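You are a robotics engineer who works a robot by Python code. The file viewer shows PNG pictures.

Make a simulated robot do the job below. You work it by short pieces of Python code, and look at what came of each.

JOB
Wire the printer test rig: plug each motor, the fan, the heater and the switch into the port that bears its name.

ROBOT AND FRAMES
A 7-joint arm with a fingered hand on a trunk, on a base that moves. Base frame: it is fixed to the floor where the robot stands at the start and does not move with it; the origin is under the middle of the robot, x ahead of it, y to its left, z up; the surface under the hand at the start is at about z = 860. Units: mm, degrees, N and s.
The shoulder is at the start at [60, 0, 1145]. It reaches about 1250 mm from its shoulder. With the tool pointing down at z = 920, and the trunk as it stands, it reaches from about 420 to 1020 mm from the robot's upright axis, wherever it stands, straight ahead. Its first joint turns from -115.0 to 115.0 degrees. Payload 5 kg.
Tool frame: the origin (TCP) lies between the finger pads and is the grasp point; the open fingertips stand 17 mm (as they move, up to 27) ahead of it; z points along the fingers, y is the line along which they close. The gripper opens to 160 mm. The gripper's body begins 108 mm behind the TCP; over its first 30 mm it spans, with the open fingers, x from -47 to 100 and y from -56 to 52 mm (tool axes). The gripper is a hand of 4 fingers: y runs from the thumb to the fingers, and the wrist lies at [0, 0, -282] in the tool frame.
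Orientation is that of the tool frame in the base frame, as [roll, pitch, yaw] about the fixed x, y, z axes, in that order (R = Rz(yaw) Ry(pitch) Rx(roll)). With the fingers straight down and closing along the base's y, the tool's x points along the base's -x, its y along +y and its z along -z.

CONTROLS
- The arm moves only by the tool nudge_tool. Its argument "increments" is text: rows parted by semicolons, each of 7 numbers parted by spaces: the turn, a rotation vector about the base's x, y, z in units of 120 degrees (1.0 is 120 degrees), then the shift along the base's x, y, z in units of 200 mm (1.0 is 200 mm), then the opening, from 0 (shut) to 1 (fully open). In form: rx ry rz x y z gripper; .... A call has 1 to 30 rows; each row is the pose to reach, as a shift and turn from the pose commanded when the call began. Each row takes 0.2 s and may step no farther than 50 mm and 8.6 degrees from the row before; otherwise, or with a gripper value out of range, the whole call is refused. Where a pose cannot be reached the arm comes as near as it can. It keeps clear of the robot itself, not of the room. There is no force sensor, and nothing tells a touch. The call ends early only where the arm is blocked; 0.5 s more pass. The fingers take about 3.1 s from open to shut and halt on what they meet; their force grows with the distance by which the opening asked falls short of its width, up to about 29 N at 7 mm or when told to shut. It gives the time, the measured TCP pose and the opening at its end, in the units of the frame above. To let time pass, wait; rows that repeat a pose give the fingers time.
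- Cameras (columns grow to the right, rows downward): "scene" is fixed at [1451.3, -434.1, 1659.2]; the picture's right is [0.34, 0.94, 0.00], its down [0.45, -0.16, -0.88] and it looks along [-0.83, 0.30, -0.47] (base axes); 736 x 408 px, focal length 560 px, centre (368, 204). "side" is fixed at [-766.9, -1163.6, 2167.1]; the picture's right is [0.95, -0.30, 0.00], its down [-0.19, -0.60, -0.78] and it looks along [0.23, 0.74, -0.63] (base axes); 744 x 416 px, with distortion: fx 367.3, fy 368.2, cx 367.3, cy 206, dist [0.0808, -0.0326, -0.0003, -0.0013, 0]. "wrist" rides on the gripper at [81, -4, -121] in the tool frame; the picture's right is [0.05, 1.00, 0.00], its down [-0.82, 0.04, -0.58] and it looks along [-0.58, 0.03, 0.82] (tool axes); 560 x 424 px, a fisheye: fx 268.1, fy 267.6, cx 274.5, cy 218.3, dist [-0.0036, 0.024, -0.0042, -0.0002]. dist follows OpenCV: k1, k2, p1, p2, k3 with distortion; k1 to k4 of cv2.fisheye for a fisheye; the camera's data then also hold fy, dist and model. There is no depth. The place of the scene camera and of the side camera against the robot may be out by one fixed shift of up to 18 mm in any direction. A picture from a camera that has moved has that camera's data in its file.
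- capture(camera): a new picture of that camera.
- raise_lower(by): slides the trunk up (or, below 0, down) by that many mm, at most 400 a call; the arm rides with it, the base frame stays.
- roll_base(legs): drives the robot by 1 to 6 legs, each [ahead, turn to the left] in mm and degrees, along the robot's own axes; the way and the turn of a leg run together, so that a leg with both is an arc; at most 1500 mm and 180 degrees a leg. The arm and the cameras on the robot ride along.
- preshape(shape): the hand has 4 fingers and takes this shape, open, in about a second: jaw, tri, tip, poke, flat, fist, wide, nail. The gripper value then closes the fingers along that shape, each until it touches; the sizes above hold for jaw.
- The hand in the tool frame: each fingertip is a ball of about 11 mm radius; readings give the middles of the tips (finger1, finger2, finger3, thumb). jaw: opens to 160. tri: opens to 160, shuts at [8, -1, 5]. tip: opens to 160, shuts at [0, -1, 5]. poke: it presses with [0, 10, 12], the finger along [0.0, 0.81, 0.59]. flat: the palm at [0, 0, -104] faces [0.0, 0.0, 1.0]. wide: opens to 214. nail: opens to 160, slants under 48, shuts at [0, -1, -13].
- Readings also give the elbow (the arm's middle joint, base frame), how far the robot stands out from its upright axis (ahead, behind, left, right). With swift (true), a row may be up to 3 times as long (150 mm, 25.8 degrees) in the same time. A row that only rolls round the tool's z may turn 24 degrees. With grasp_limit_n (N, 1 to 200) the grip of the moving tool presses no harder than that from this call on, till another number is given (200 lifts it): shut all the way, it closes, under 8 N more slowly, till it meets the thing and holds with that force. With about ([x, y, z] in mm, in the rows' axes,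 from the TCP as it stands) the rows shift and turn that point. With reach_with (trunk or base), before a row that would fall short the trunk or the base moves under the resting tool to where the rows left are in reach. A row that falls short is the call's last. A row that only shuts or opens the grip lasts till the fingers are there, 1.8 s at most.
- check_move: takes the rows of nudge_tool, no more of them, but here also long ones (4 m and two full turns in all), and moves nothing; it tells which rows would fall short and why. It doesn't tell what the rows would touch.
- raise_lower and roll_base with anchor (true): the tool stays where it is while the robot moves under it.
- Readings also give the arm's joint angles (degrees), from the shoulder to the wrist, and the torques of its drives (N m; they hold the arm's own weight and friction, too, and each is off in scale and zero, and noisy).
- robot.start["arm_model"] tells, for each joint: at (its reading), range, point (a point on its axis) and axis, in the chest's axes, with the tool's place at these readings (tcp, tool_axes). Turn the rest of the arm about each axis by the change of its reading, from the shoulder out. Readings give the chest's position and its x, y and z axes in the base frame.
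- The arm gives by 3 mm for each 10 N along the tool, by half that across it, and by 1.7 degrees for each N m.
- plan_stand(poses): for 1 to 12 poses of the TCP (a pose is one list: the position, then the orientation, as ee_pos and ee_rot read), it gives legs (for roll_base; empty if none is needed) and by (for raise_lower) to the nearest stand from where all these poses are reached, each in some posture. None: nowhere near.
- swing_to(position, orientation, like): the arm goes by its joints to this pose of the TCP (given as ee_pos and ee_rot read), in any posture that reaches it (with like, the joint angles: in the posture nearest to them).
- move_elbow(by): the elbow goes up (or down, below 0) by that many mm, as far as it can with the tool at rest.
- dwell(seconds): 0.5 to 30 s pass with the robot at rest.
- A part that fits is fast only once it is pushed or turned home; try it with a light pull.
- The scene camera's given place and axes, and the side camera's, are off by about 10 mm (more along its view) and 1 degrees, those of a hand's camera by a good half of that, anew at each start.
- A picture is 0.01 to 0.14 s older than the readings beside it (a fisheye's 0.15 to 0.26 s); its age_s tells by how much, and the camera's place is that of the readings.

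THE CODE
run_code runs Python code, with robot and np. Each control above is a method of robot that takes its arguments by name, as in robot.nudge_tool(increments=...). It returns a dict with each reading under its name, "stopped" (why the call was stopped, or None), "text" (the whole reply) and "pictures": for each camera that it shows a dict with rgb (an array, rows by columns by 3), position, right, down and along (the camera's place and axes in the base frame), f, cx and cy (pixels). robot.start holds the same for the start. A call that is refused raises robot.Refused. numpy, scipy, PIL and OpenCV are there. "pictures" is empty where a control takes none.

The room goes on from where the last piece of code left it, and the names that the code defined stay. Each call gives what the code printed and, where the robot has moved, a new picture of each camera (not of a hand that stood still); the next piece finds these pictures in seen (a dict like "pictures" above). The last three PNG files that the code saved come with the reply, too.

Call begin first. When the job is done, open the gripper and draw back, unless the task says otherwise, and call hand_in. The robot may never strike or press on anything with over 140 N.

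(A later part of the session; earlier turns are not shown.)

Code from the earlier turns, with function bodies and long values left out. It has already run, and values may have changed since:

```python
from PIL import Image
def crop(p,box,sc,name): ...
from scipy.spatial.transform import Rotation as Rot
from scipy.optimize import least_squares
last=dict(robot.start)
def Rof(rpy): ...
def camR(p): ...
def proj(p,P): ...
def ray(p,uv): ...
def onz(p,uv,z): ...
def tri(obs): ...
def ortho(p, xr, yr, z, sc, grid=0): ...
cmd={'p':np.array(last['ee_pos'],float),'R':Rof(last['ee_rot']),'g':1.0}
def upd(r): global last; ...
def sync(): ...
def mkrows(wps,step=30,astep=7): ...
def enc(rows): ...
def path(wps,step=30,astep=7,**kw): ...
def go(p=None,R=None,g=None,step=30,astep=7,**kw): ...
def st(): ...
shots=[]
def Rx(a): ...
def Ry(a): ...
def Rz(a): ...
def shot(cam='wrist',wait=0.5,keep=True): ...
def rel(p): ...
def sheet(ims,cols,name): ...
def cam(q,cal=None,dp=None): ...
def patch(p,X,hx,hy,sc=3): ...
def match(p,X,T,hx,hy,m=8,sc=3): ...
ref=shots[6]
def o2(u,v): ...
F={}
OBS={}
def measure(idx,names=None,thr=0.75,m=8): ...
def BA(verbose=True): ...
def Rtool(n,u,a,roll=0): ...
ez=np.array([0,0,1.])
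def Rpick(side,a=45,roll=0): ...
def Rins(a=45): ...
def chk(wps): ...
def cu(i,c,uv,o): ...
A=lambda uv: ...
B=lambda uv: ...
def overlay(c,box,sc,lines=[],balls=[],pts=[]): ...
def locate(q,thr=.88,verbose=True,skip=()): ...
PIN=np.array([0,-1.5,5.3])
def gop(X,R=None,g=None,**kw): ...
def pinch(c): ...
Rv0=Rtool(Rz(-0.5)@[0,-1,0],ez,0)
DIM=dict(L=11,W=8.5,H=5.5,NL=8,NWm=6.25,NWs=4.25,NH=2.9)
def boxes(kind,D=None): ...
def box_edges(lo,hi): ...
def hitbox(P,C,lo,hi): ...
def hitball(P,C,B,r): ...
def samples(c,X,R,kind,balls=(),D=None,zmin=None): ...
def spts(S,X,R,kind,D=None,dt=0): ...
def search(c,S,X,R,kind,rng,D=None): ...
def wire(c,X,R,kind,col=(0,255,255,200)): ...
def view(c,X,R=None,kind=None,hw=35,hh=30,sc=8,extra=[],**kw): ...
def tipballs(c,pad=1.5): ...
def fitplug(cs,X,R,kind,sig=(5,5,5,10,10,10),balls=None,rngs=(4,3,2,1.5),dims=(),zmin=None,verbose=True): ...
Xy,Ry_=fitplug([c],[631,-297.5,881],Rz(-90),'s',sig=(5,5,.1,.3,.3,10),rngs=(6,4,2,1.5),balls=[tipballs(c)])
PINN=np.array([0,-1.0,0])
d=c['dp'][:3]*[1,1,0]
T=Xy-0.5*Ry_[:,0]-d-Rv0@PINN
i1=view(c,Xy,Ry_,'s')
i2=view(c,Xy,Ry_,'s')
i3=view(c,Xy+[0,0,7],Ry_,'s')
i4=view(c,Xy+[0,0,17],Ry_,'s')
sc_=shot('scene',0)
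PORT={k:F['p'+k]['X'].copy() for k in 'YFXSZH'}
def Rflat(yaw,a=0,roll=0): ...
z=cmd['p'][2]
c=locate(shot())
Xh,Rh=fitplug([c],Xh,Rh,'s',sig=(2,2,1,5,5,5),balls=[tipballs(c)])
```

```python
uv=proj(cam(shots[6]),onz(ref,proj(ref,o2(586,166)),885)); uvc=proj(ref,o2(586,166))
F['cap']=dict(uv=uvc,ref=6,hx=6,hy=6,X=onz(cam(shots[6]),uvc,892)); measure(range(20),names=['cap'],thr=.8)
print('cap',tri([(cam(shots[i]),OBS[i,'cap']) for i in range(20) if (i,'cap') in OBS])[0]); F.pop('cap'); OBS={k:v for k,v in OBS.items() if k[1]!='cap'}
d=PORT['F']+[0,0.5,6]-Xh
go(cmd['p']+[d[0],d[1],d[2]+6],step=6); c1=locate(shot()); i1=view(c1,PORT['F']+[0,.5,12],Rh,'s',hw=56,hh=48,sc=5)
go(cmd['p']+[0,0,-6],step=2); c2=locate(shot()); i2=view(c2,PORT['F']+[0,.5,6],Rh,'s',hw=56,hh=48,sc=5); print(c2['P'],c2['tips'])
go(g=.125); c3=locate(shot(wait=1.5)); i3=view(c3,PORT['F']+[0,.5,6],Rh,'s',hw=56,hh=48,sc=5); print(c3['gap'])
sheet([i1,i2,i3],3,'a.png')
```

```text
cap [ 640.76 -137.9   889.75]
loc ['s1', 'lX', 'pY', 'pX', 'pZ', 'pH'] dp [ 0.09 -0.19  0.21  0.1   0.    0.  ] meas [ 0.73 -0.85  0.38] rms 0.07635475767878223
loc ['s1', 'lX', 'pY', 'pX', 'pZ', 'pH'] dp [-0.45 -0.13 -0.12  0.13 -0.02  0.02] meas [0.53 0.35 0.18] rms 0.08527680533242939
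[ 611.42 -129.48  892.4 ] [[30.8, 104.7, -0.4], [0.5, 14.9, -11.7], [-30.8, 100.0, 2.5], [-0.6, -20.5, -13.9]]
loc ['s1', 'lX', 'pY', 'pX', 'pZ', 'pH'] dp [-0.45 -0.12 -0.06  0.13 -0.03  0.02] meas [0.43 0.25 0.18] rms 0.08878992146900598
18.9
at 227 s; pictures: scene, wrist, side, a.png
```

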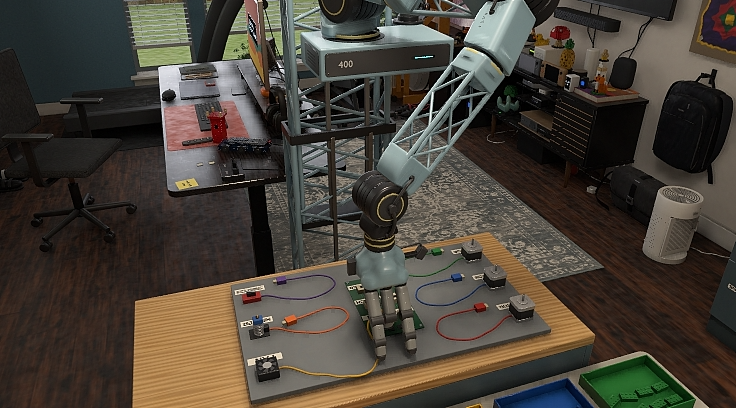

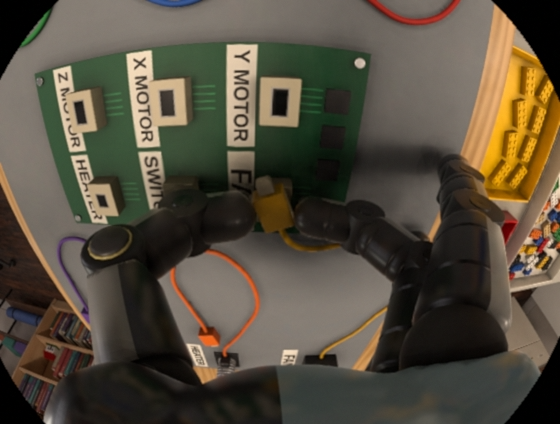

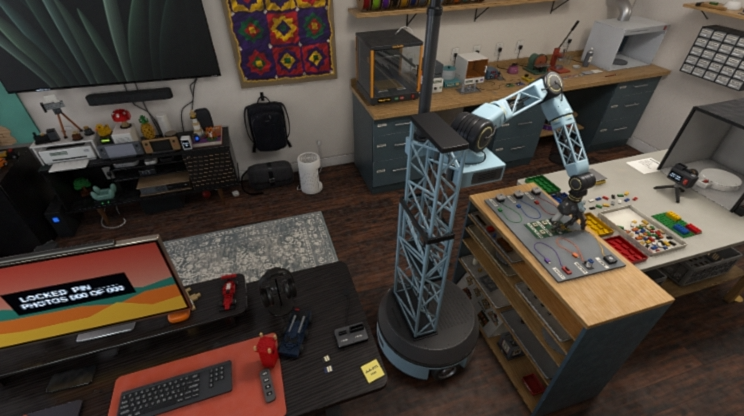

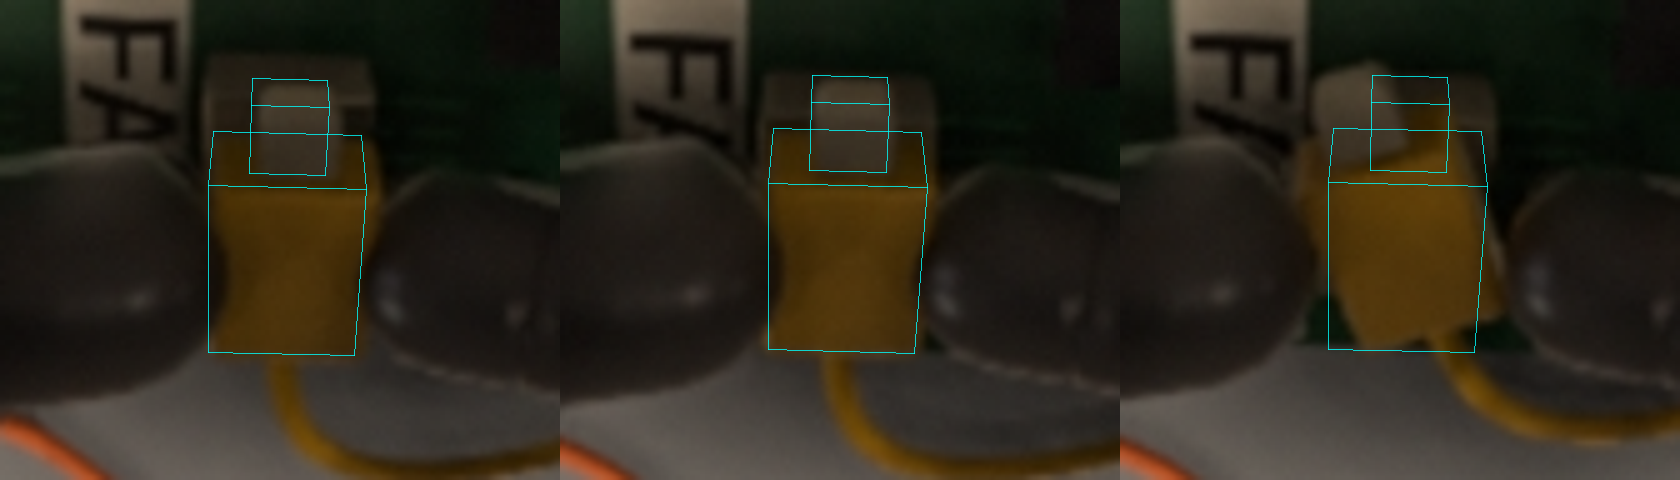

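```python
go(g=.06,grasp_limit_n=5); c=locate(shot(wait=1)); print(c['gap'],c['tips']); i1=view(c,PORT['F']+[0,.5,6],Rh,'s',hw=56,hh=48,sc=5)
go(cmd['p']+[0,0,6],step=2); c=locate(shot(wait=1)); print(c['gap'],c['tips']); i2=view(c,PORT['F']+[0,.5,12],Rh,'s',hw=56,hh=48,sc=5)
sheet([i1,i2],2,'a.png')
```

```text
loc ['s1', 'lX', 'pY', 'pX', 'pZ', 'pH'] dp [-0.47 -0.14 -0.08  0.13 -0.02  0.01] meas [0.43 0.25 0.18] rms 0.08759254270737735
14.4 [[30.8, 99.6, 2.3], [0.2, 17.2, -11.6], [-30.6, 100.0, 1.4], [-0.2, -20.4, -13.6]]
loc ['s1', 'lX', 'pY', 'pX', 'pZ', 'pH'] dp [-0.38  0.03  0.15  0.09  0.    0.02] meas [-0.27  0.45  1.38] rms 0.0775509369397271
14.4 [[30.8, 99.6, 2.3], [0.2, 17.2, -11.6], [-30.6, 100.0, 1.4], [-0.2, -20.4, -13.6]]
at 231 s; pictures: scene, wrist, side, a.png
```

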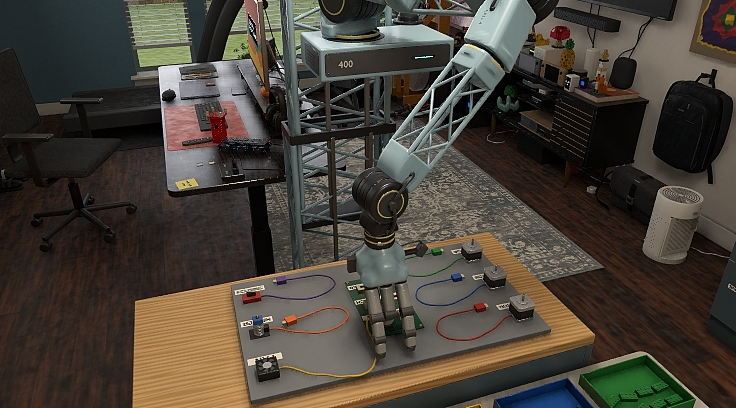

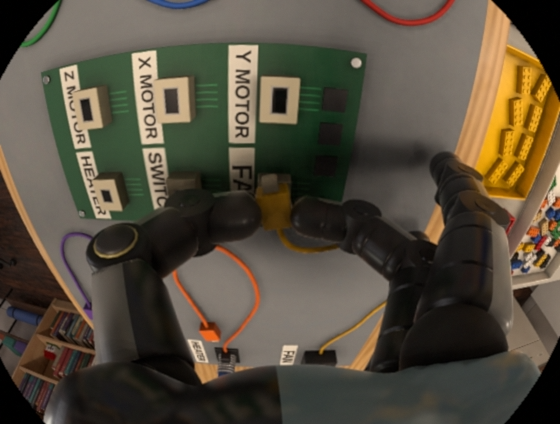

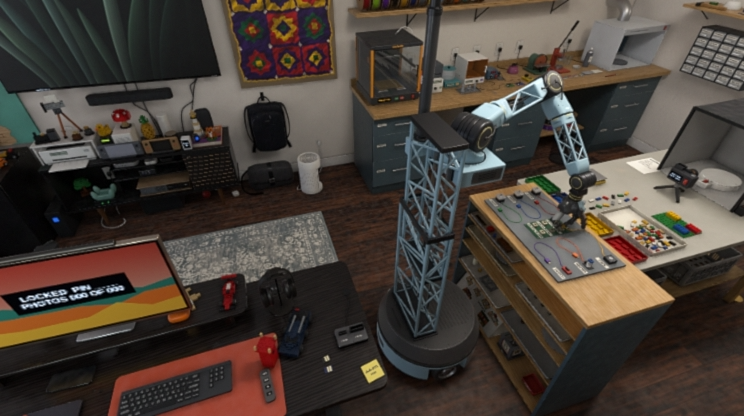

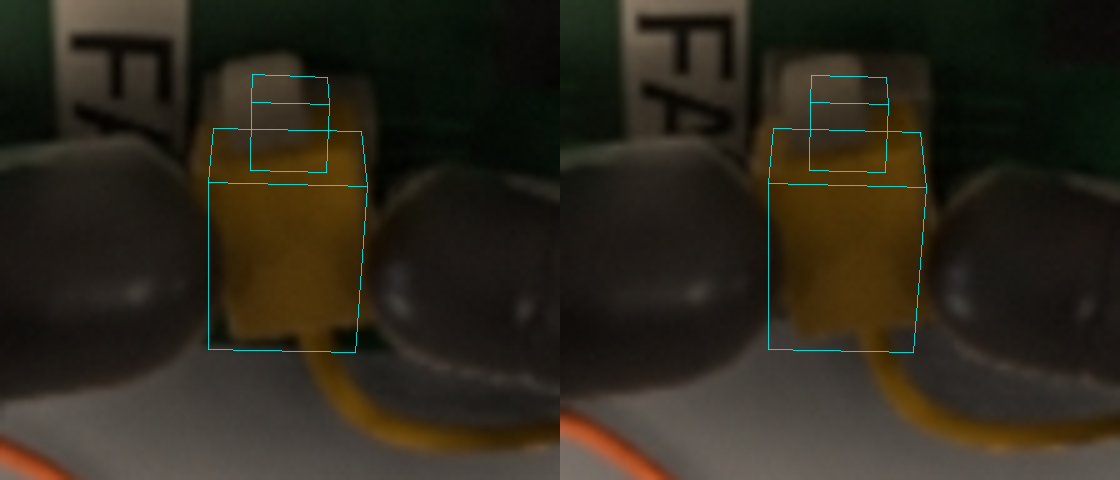

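```python
go(cmd['p']+[0,0,20],step=8); z=cmd['p'][2]
path([([612,-160,z],Rflat(-225),None),([618,-200,z],Rflat(-180),None),([626,-250,z],Rflat(-130),None),([632,-297,z],Rflat(-92),None)],step=10,astep=6); st()
go([632,-297,880],step=8); go([632,-297,875.5],step=2); go(g=.17); c=locate(shot())
go([632,-297,935],step=10); upd(robot.preshape(shape='tip')); cmd['g']=1; go(g=.17,grasp_limit_n=200)
Rp=Rflat(-90,25); gop([632,-297,925],Rp); c=locate(shot())
Xy,Ry_=fitplug([c],[631,-297.5,881],Rz(-90),'s',sig=(5,5,.1,.3,.3,10),rngs=(6,4,2,1.5),balls=[tipballs(c)]); print(Ry_[:,0])
view(c,Xy,Ry_,'s',hw=70,hh=50).save('a.png')
```

```text
t 239.4 pos [631.1, -296.0, 918.1] rot [-179.9, -0.1, -92.1] err [-0.9   1.   -0.42] [-0.1 -0.1 -0.1] gap 14.1 q [-10.8, 83.2, -52.1, 98.7, -91.6, -51.5, -82.9]
loc ['s2', 'lF'] dp [ 0.06 -0.22  0.26  0.02  0.02  0.  ] meas [0.8 0.2 1.6] rms 0.02327705482561899
loc ['s2', 'mH', 'mF'] dp [-0.71 -0.16 -0.18 -0.06  0.13 -0.  ] meas [-0.7  -1.04  0.6 ] rms 0.05388798408084516
fit [ 630.72 -300.37  881.01] d [ 2.87 -0.28  0.01  0.05 -0.03  3.2 ] sd [0.13 0.14 0.1  0.3  0.3  0.69] med 0.19827004823310504 91
[ 0.06 -1.    0.  ]
at 251 s; pictures: scene, wrist, side, a.png
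```

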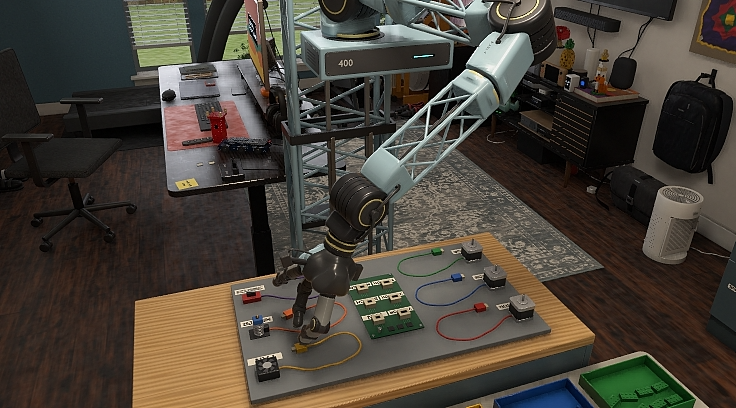

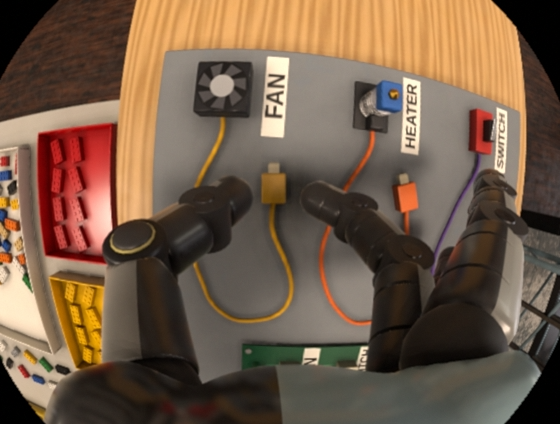

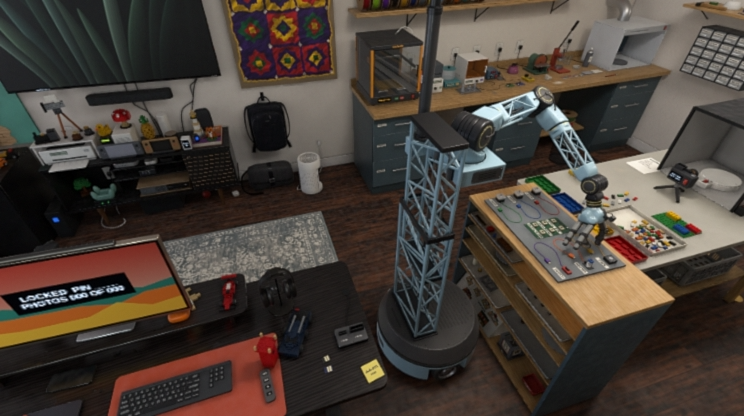

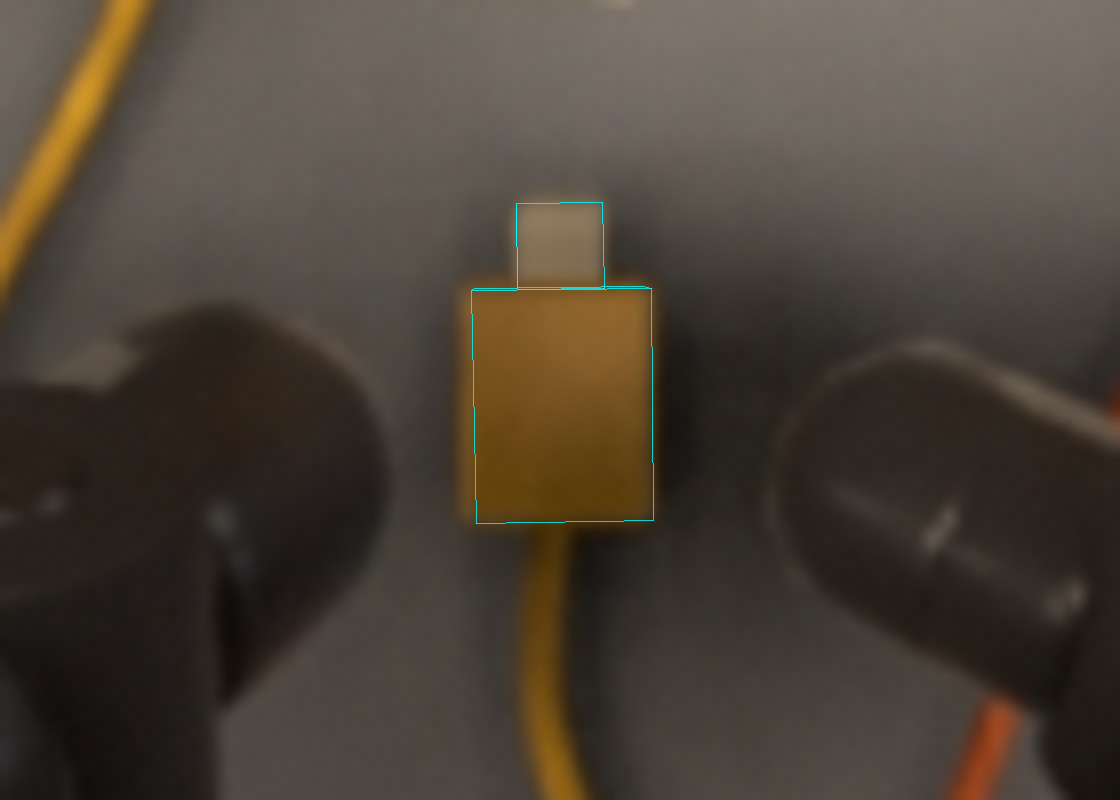

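```python
Rp=Rflat(-88,0); d=c['dp'][:3]*[1,1,0]; T=np.array([631.2,-300.2,0])+[0,1.0,0]-d
gop([T[0],T[1],910],Rp,step=10)
for z in [894,890,889,888,887,886.3]:
    gop([T[0],T[1],z],Rp,step=6); c=locate(shot(),verbose=False); print(z,pinch(c),c['tp'][2]-c['cp'][2],last['joint torques'])
i1=view(c,Xy,Ry_,'s')
go(g=.06,grasp_limit_n=5); c=locate(shot(wait=1)); print(c['gap'],c['tips'],pinch(c)); i2=view(c,Xy,Ry_,'s')
go(cmd['p']+[0,0,8],step=4); c=locate(shot()); print(c['gap'],c['tips']); i3=view(c,Xy+[0,0,7],Ry_,'s')
go(cmd['p']+[0,0,10],step=5); c=locate(shot(wait=3)); print(c['gap'],c['tips']); i4=view(c,Xy+[0,0,17],Ry_,'s')
sheet([i1,i2,i3,i4],2,'a.png')
```

```text
894 [ 631.17 -298.53  894.26] 0.0 [0.09, -40.6, -14.92, 0.44, -0.24, -0.13, 0.42]
890 [ 631.25 -298.57  890.14] 1.0 [-0.53, -40.64, -14.37, -0.06, -0.25, -0.14, 0.4]
889 [ 632.84 -299.5   889.27] 1.400000000000091 [-0.42, -41.48, -14.37, 1.03, -0.29, -0.11, 0.47]
888 [ 631.41 -298.5   888.03] 1.6000000000000227 [-0.07, -40.23, -14.5, 0.43, -0.24, -0.08, 0.42]
887 [ 631.79 -299.22  887.61] 1.3000000000000682 [1.04, -40.0, -13.68, 0.77, -0.26, 0.17, 0.42]
886.3 [ 631.6  -299.09  887.42] 2.0000000000001137 [-0.58, -39.98, -13.53, 1.15, -0.18, 0.0, 0.42]
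loc ['s2', 'pS'] dp [-0.53 -0.96  1.35  0.06  0.02  0.08] meas [ 1.19 -0.41  1.7 ] rms 0.05091947963904291
16.3 [[30.1, 106.1, -1.0], [-0.6, 15.0, 5.2], [-30.6, 105.7, -0.9], [0.0, -20.5, 2.5]] [ 631.38 -299.98  887.65]
loc ['s2', 'lF', 'pF', 'pS', 'mF'] dp [-0.65 -0.08  0.6   0.03  0.01  0.26] meas [ 0.59 -0.61  0.1 ] rms 0.042727914535640614
16.1 [[29.2, 101.4, 1.6], [-0.6, 15.0, 5.2], [-29.5, 100.8, 2.0], [-0.2, -20.0, 3.5]]
loc ['s2', 'lF', 'pF', 'pS', 'mF'] dp [-1.29  0.04  0.41  0.06  0.08  0.24] meas [-1.51 -0.51  0.8 ] rms 0.09883998322661723
15.5 [[29.4, 99.9, 1.9], [-0.4, 16.7, 6.2], [-30.0, 99.0, 2.2], [-0.3, -20.6, 3.8]]
at 266 s; pictures: scene, wrist, side, a.png
```

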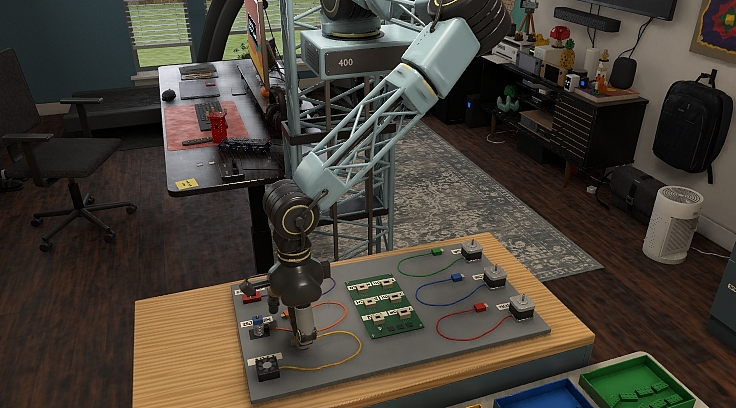

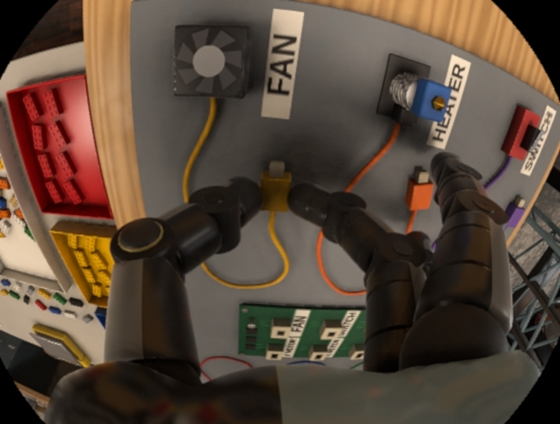

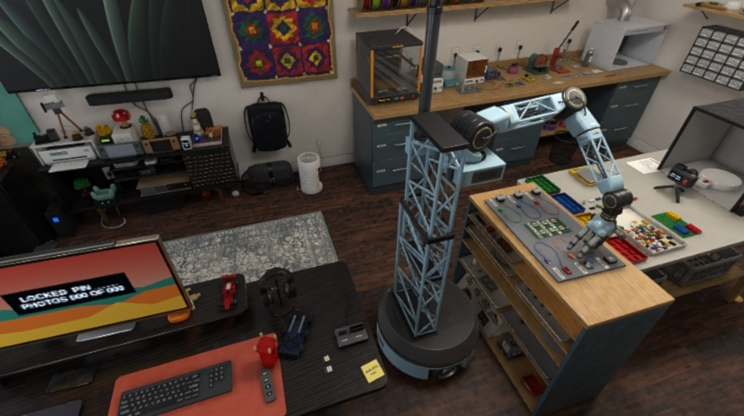

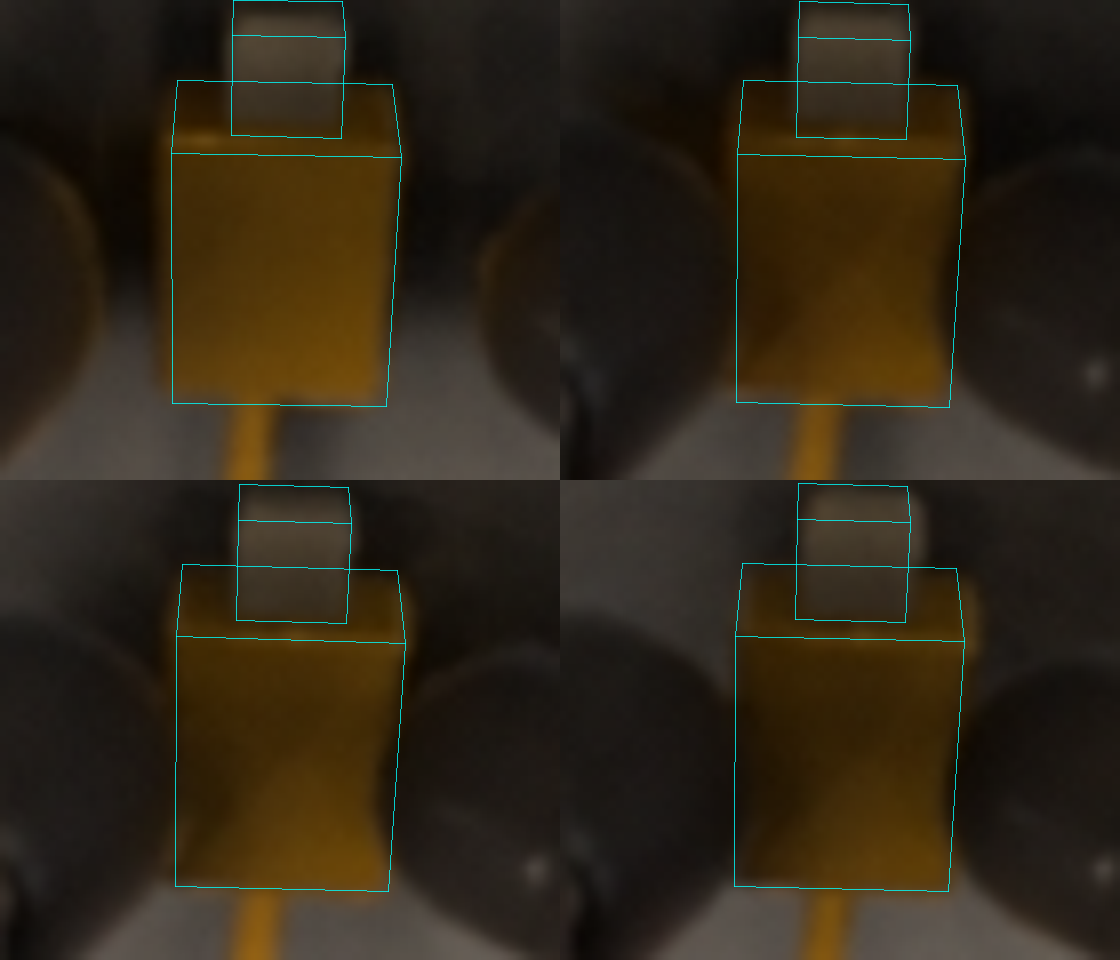

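```python
def pathp(wps,**kw): return path([(np.array(X,float)-R@PIN,R,None) for X,R in wps],**kw)
gop([631,-298,930],step=8); z=930
pathp([([620,-245,z],Rflat(-130)),([612,-195,z],Rflat(-180)),([608,-155,z],Rflat(-225)),([609.5,-131,z],Rflat(-271.45))],step=10,astep=6); st()
gop([609.5,-131,912],step=8)
c=locate(shot()); print(c['gap'],c['tips'])
Xh=c['P']+c['R']@[1,-1.5,11.9]; Rh=Rz(88.55)
Xh,Rh=fitplug([c],Xh,Rh,'s',sig=(2,2,.5,3,3,5),balls=[tipballs(c)]); print((Xh-c['P'])@c['R'])
view(c,Xh,Rh,'s',hw=80,hh=70,sc=6).save('a.png')
```

```text
t 274.5 pos [611.2, -129.8, 935.9] rot [-179.7, 0.1, 88.6] err [0.2  1.24 0.6 ] [-0.09  0.3   0.05] gap 16.1 q [-25.4, 76.5, -46.5, 110.9, -88.8, -44.8, 101.0]
loc ['s1', 'lX', 'lS', 'pY', 'pX', 'pZ', 'pH'] dp [ 0.34 -0.45  0.11 -0.06  0.22  0.16] meas [ 1.   -0.26  0.8 ] rms 0.0731318999484884
16.1 [[29.4, 99.9, 1.9], [-0.3, 16.1, 6.1], [-30.0, 100.2, 2.1], [-0.3, -20.6, 3.8]]
fit [ 610.98 -130.01  905.57] d [ 0.49 -1.15  0.05 -2.68  2.59  3.16] sd [0.34 0.29 0.47 1.58 1.33 1.16] med 0.21580467141088544 90
[ 1.49 -0.35 11.84]
at 276 s; pictures: scene, wrist, side, a.png
```

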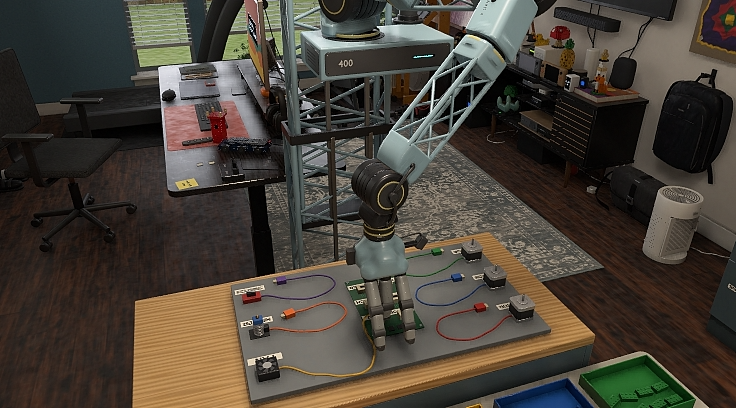

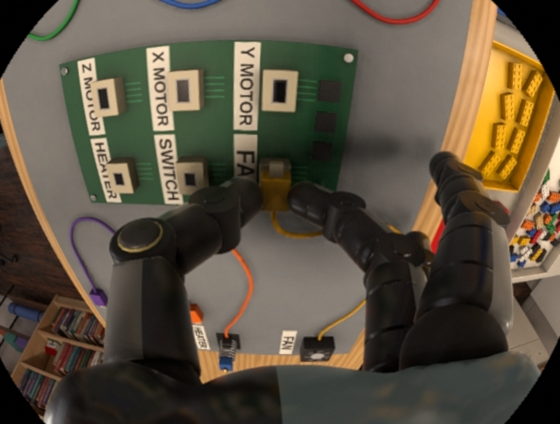

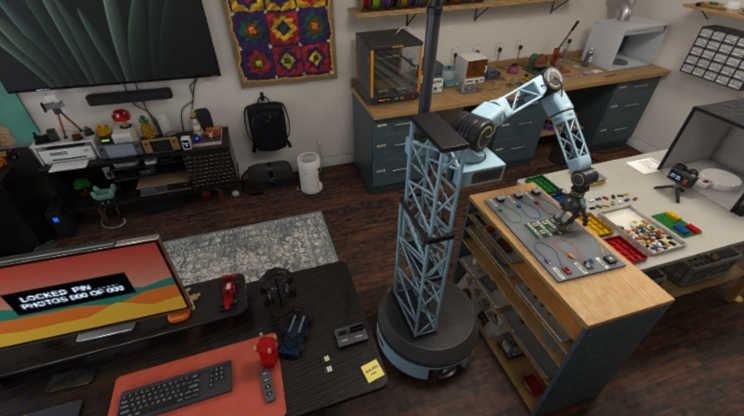

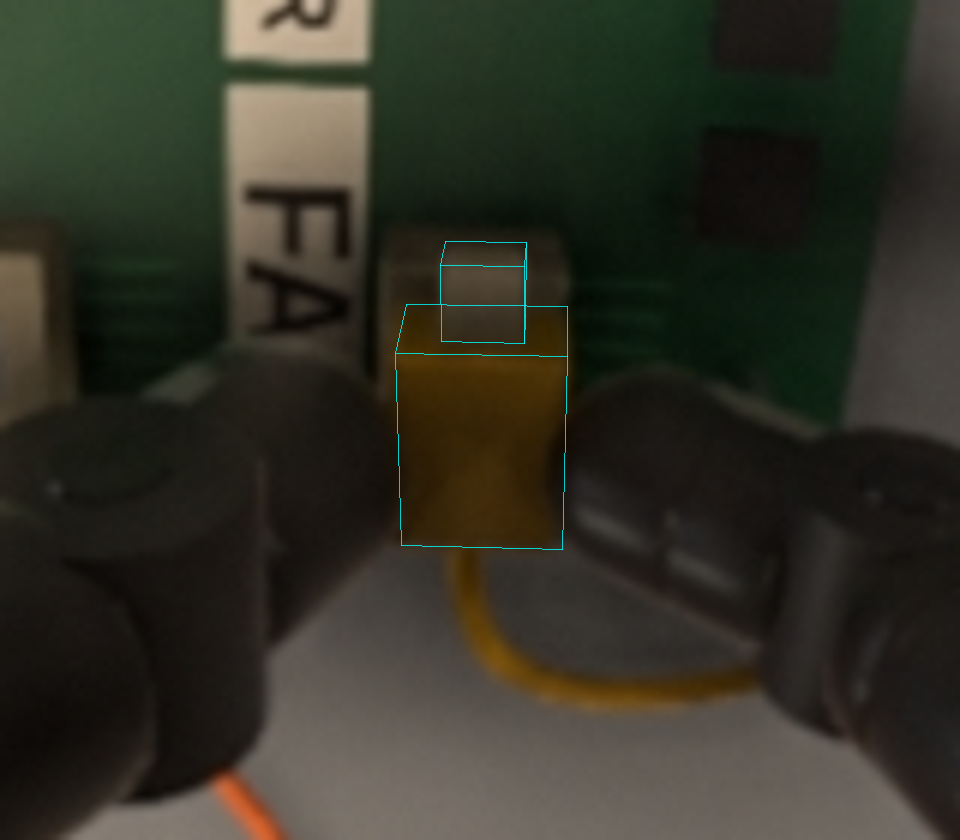

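```python
xy=[608.0,-130.5]; ims=[]
for z in [906,904,902.5,901,899.5]:
    gop([*xy,z],step=3); c=locate(shot(),verbose=False); print(z,pinch(c),c['dp'][3:],c['tp'][2]-c['cp'][2],c['gap'],c['tips'][1],c['tips'][3],last['joint torques'])
    ims.append(view(c,np.array([609.5,-129.5,898.9]),Rz(88.55),'s',hw=42,hh=36,sc=6.5))
sheet(ims,3,'a.png')
```

```text
906 [ 607.53 -131.32  906.27] [-0.06  0.26  0.16] 0.0 16.1 [-0.3, 16.1, 6.1] [-0.3, -20.6, 3.8] [0.22, -38.37, -13.41, 0.4, -0.1, -0.11, 0.46]
904 [ 607.65 -131.21  904.79] [-0.05  0.28  0.16] 1.3000000000000682 16.4 [-0.3, 16.1, 6.1] [-0.3, -20.6, 3.8] [-0.22, -37.04, -12.36, 0.57, -0.16, -0.05, 0.41]
902.5 [ 607.65 -131.2   904.16] [-0.01  0.3   0.14] 2.2000000000000455 16.5 [0.5, 16.1, 5.4] [-0.3, -20.6, 3.8] [0.26, -37.51, -11.64, 1.69, -0.13, -0.13, 0.4]
901 [ 607.43 -131.25  902.78] [-0.01  0.28  0.13] 2.7000000000000455 16.4 [0.2, 16.5, 5.7] [-0.3, -20.6, 3.8] [-0.15, -37.31, -11.5, 0.86, -0.05, -0.1, 0.38]
899.5 [ 607.24 -131.28  901.11] [-0.01  0.29  0.13] 2.7000000000000455 16.3 [0.2, 16.5, 5.7] [-0.3, -20.6, 3.8] [0.49, -37.22, -11.47, 0.77, -0.17, -0.07, 0.41]
at 281 s; pictures: scene, wrist, side, a.png
```

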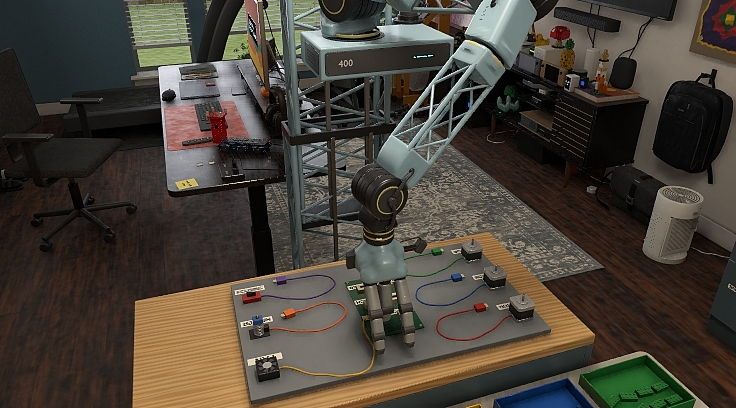

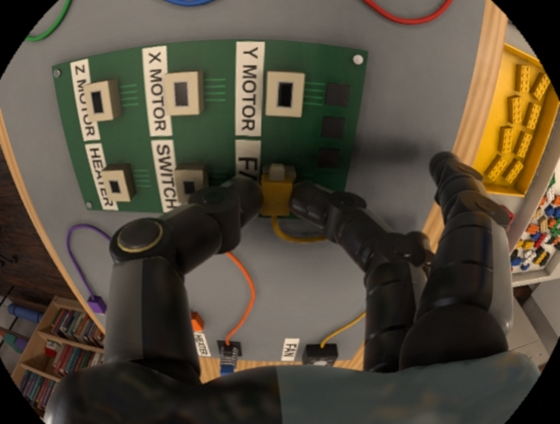

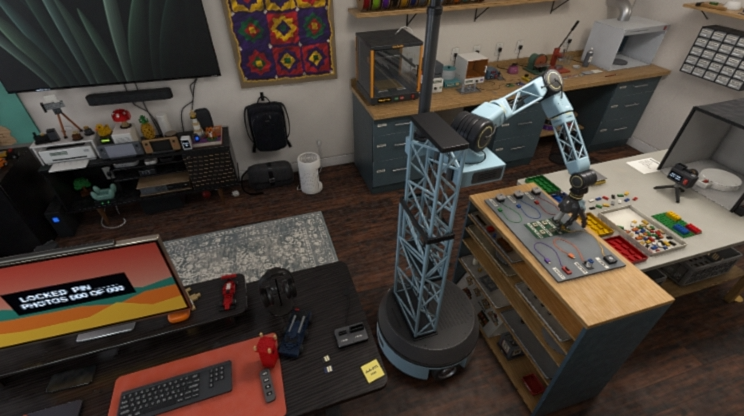

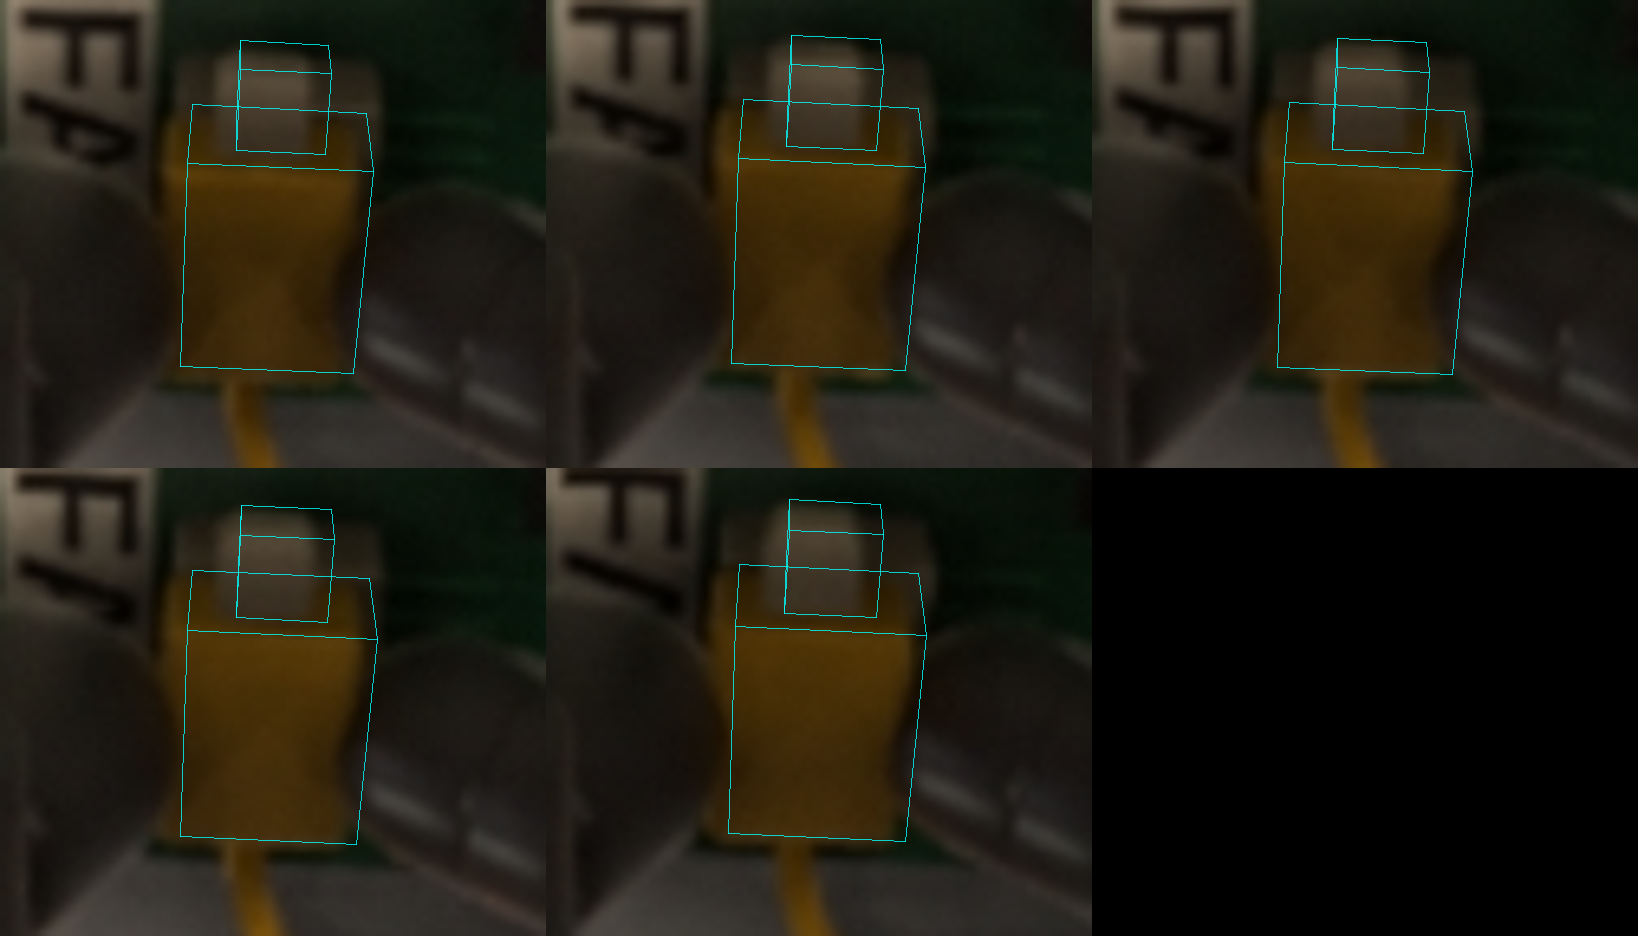

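```python
def arc(X,R0f,angs,**kw):
    return pathp([(X,R0f(a)) for a in angs],**kw)
ims=[]
a0=0
for a1 in [15,30,45,55]:
    arc([*xy,900.2],lambda a:Rflat(88.55,a,5*max(0,(a-25)/30)),np.arange(a0+2.5,a1+.1,2.5)); a0=a1
    c=locate(shot(),verbose=False); print(a1,pinch(c),c['dp'][3:],c['tp'][2]-c['cp'][2],c['gap'],c['tips'],last['joint torques'])
    ims.append(view(c,np.array([608.2,-130,898.9]),Rz(88.55),'s',hw=42,hh=40,sc=6.5))
sc_=shot('scene',0)
sheet(ims+[Image.fromarray(sc_['rgb']).crop((345,285,415,352)).resize((546,520),Image.BICUBIC)],3,'a.png')
```

```text
15 [ 607.24 -131.13  900.7 ] [ 0.02  0.06 -0.23] 1.3805931206679816 15.6 [[29.4, 99.9, 1.9], [0.2, 16.5, 5.7], [-30.0, 100.2, 2.1], [-0.3, -20.6, 3.8]] [-0.74, -38.37, -11.62, 0.68, -0.06, -0.66, 0.31]
30 [ 607.78 -131.2   900.85] [-0.03  0.04  0.03] 0.38873498200666745 13.9 [[29.4, 99.9, 1.9], [0.4, 13.9, 5.9], [-30.0, 100.2, 2.1], [-0.6, -19.5, 3.4]] [-0.79, -40.95, -11.12, -0.78, -0.11, -0.86, 0.41]
45 [ 607.75 -131.16  900.72] [ 0.02  0.04 -0.15] 0.6714572739687128 13.3 [[29.4, 99.9, 1.9], [0.4, 13.6, 4.8], [-30.0, 100.2, 2.1], [-0.6, -19.5, 3.4]] [-0.22, -43.19, -8.84, -0.75, -0.06, -1.45, 0.31]
55 [ 607.6  -130.72  900.34] [-0.04  0.05  0.11] -0.05912077979087371 9.6 [[29.4, 99.9, 1.9], [-0.1, 12.8, 5.9], [-30.0, 100.2, 2.1], [-0.2, -16.6, 2.7]] [0.12, -43.55, -7.47, -1.62, -0.01, -1.81, 0.29]
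at 290 s; pictures: scene, wrist, side, a.png
```

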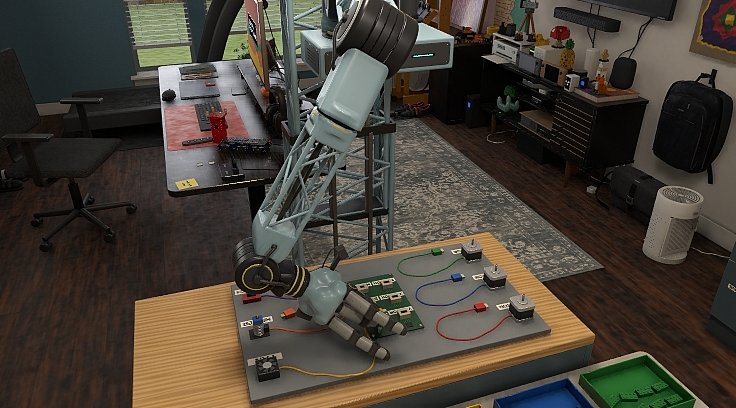

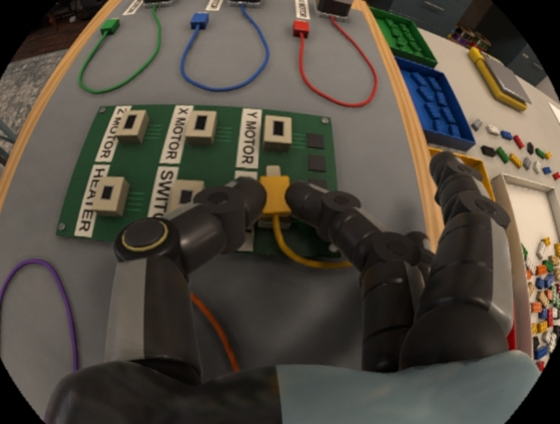

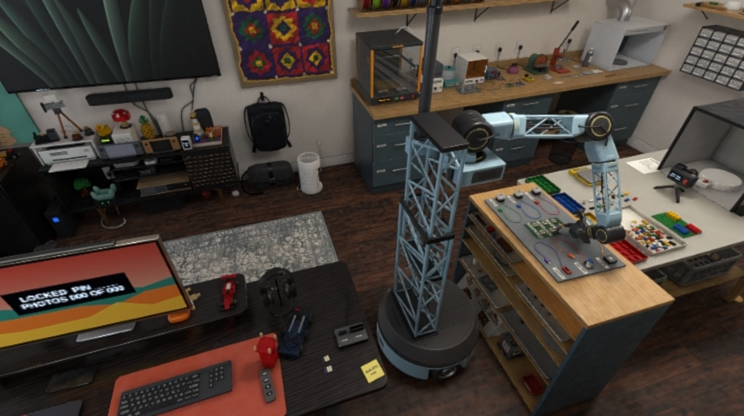

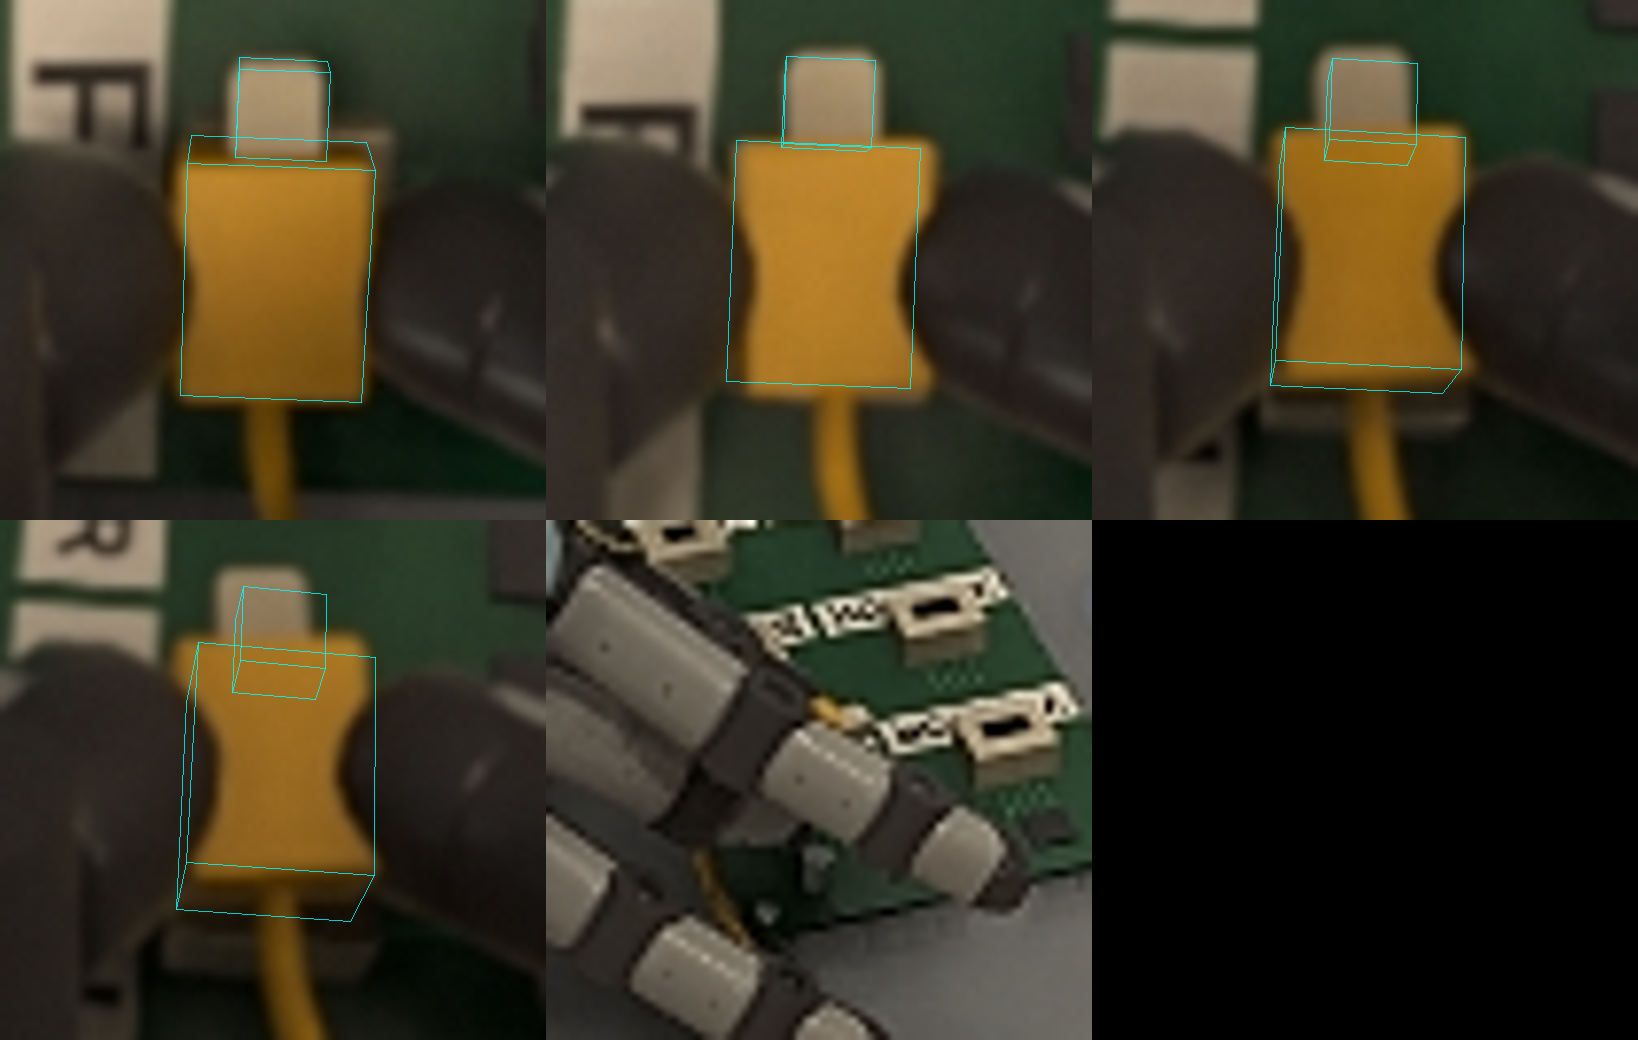

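```python
c=locate(shot(wait=2)); print(c['gap'],c['tips'],pinch(c))
X1,R1=fitplug([c],np.array([608.2,-129,900.]),Rz(92)@Ry(-10),'s',sig=(3,3,4,10,15,8),balls=[tipballs(c,.5)]); print(Rot.from_matrix(R1).as_euler('xyz',degrees=True))
t=np.array(c['tips'])
sheet([view(c,X1,hw=40,hh=40,sc=10),view(c,X1,R1,'s',hw=40,hh=40,sc=10,balls=[(c['P']+c['R']@t[1],10.5),(c['P']+c['R']@t[3],12)])],2,'a.png')
```

```text
loc ['s2', 'lY', 'lX', 'lZ', 'lH', 'pY', 'pX', 'pZ', 'pH'] dp [-0.36 -0.37  0.31 -0.04 -0.02  0.07] meas [ 0.38  0.37 -0.16] rms 0.0698723443498894
8.6 [[29.7, 117.4, -9.3], [0.2, 13.9, 5.7], [-30.2, 114.7, -7.6], [-0.2, -18.3, 3.4]] [ 607.64 -130.88  900.51]
fit [ 607.76 -130.24  901.79] d [-0.89  0.48  1.97 -4.81  4.9   3.53] sd [0.36 0.24 1.16 1.68 1.21 0.64] med 0.1374091314548322 80
[-5.24 -4.94 95.33]
at 292 s; pictures: scene, wrist, side, a.png
```

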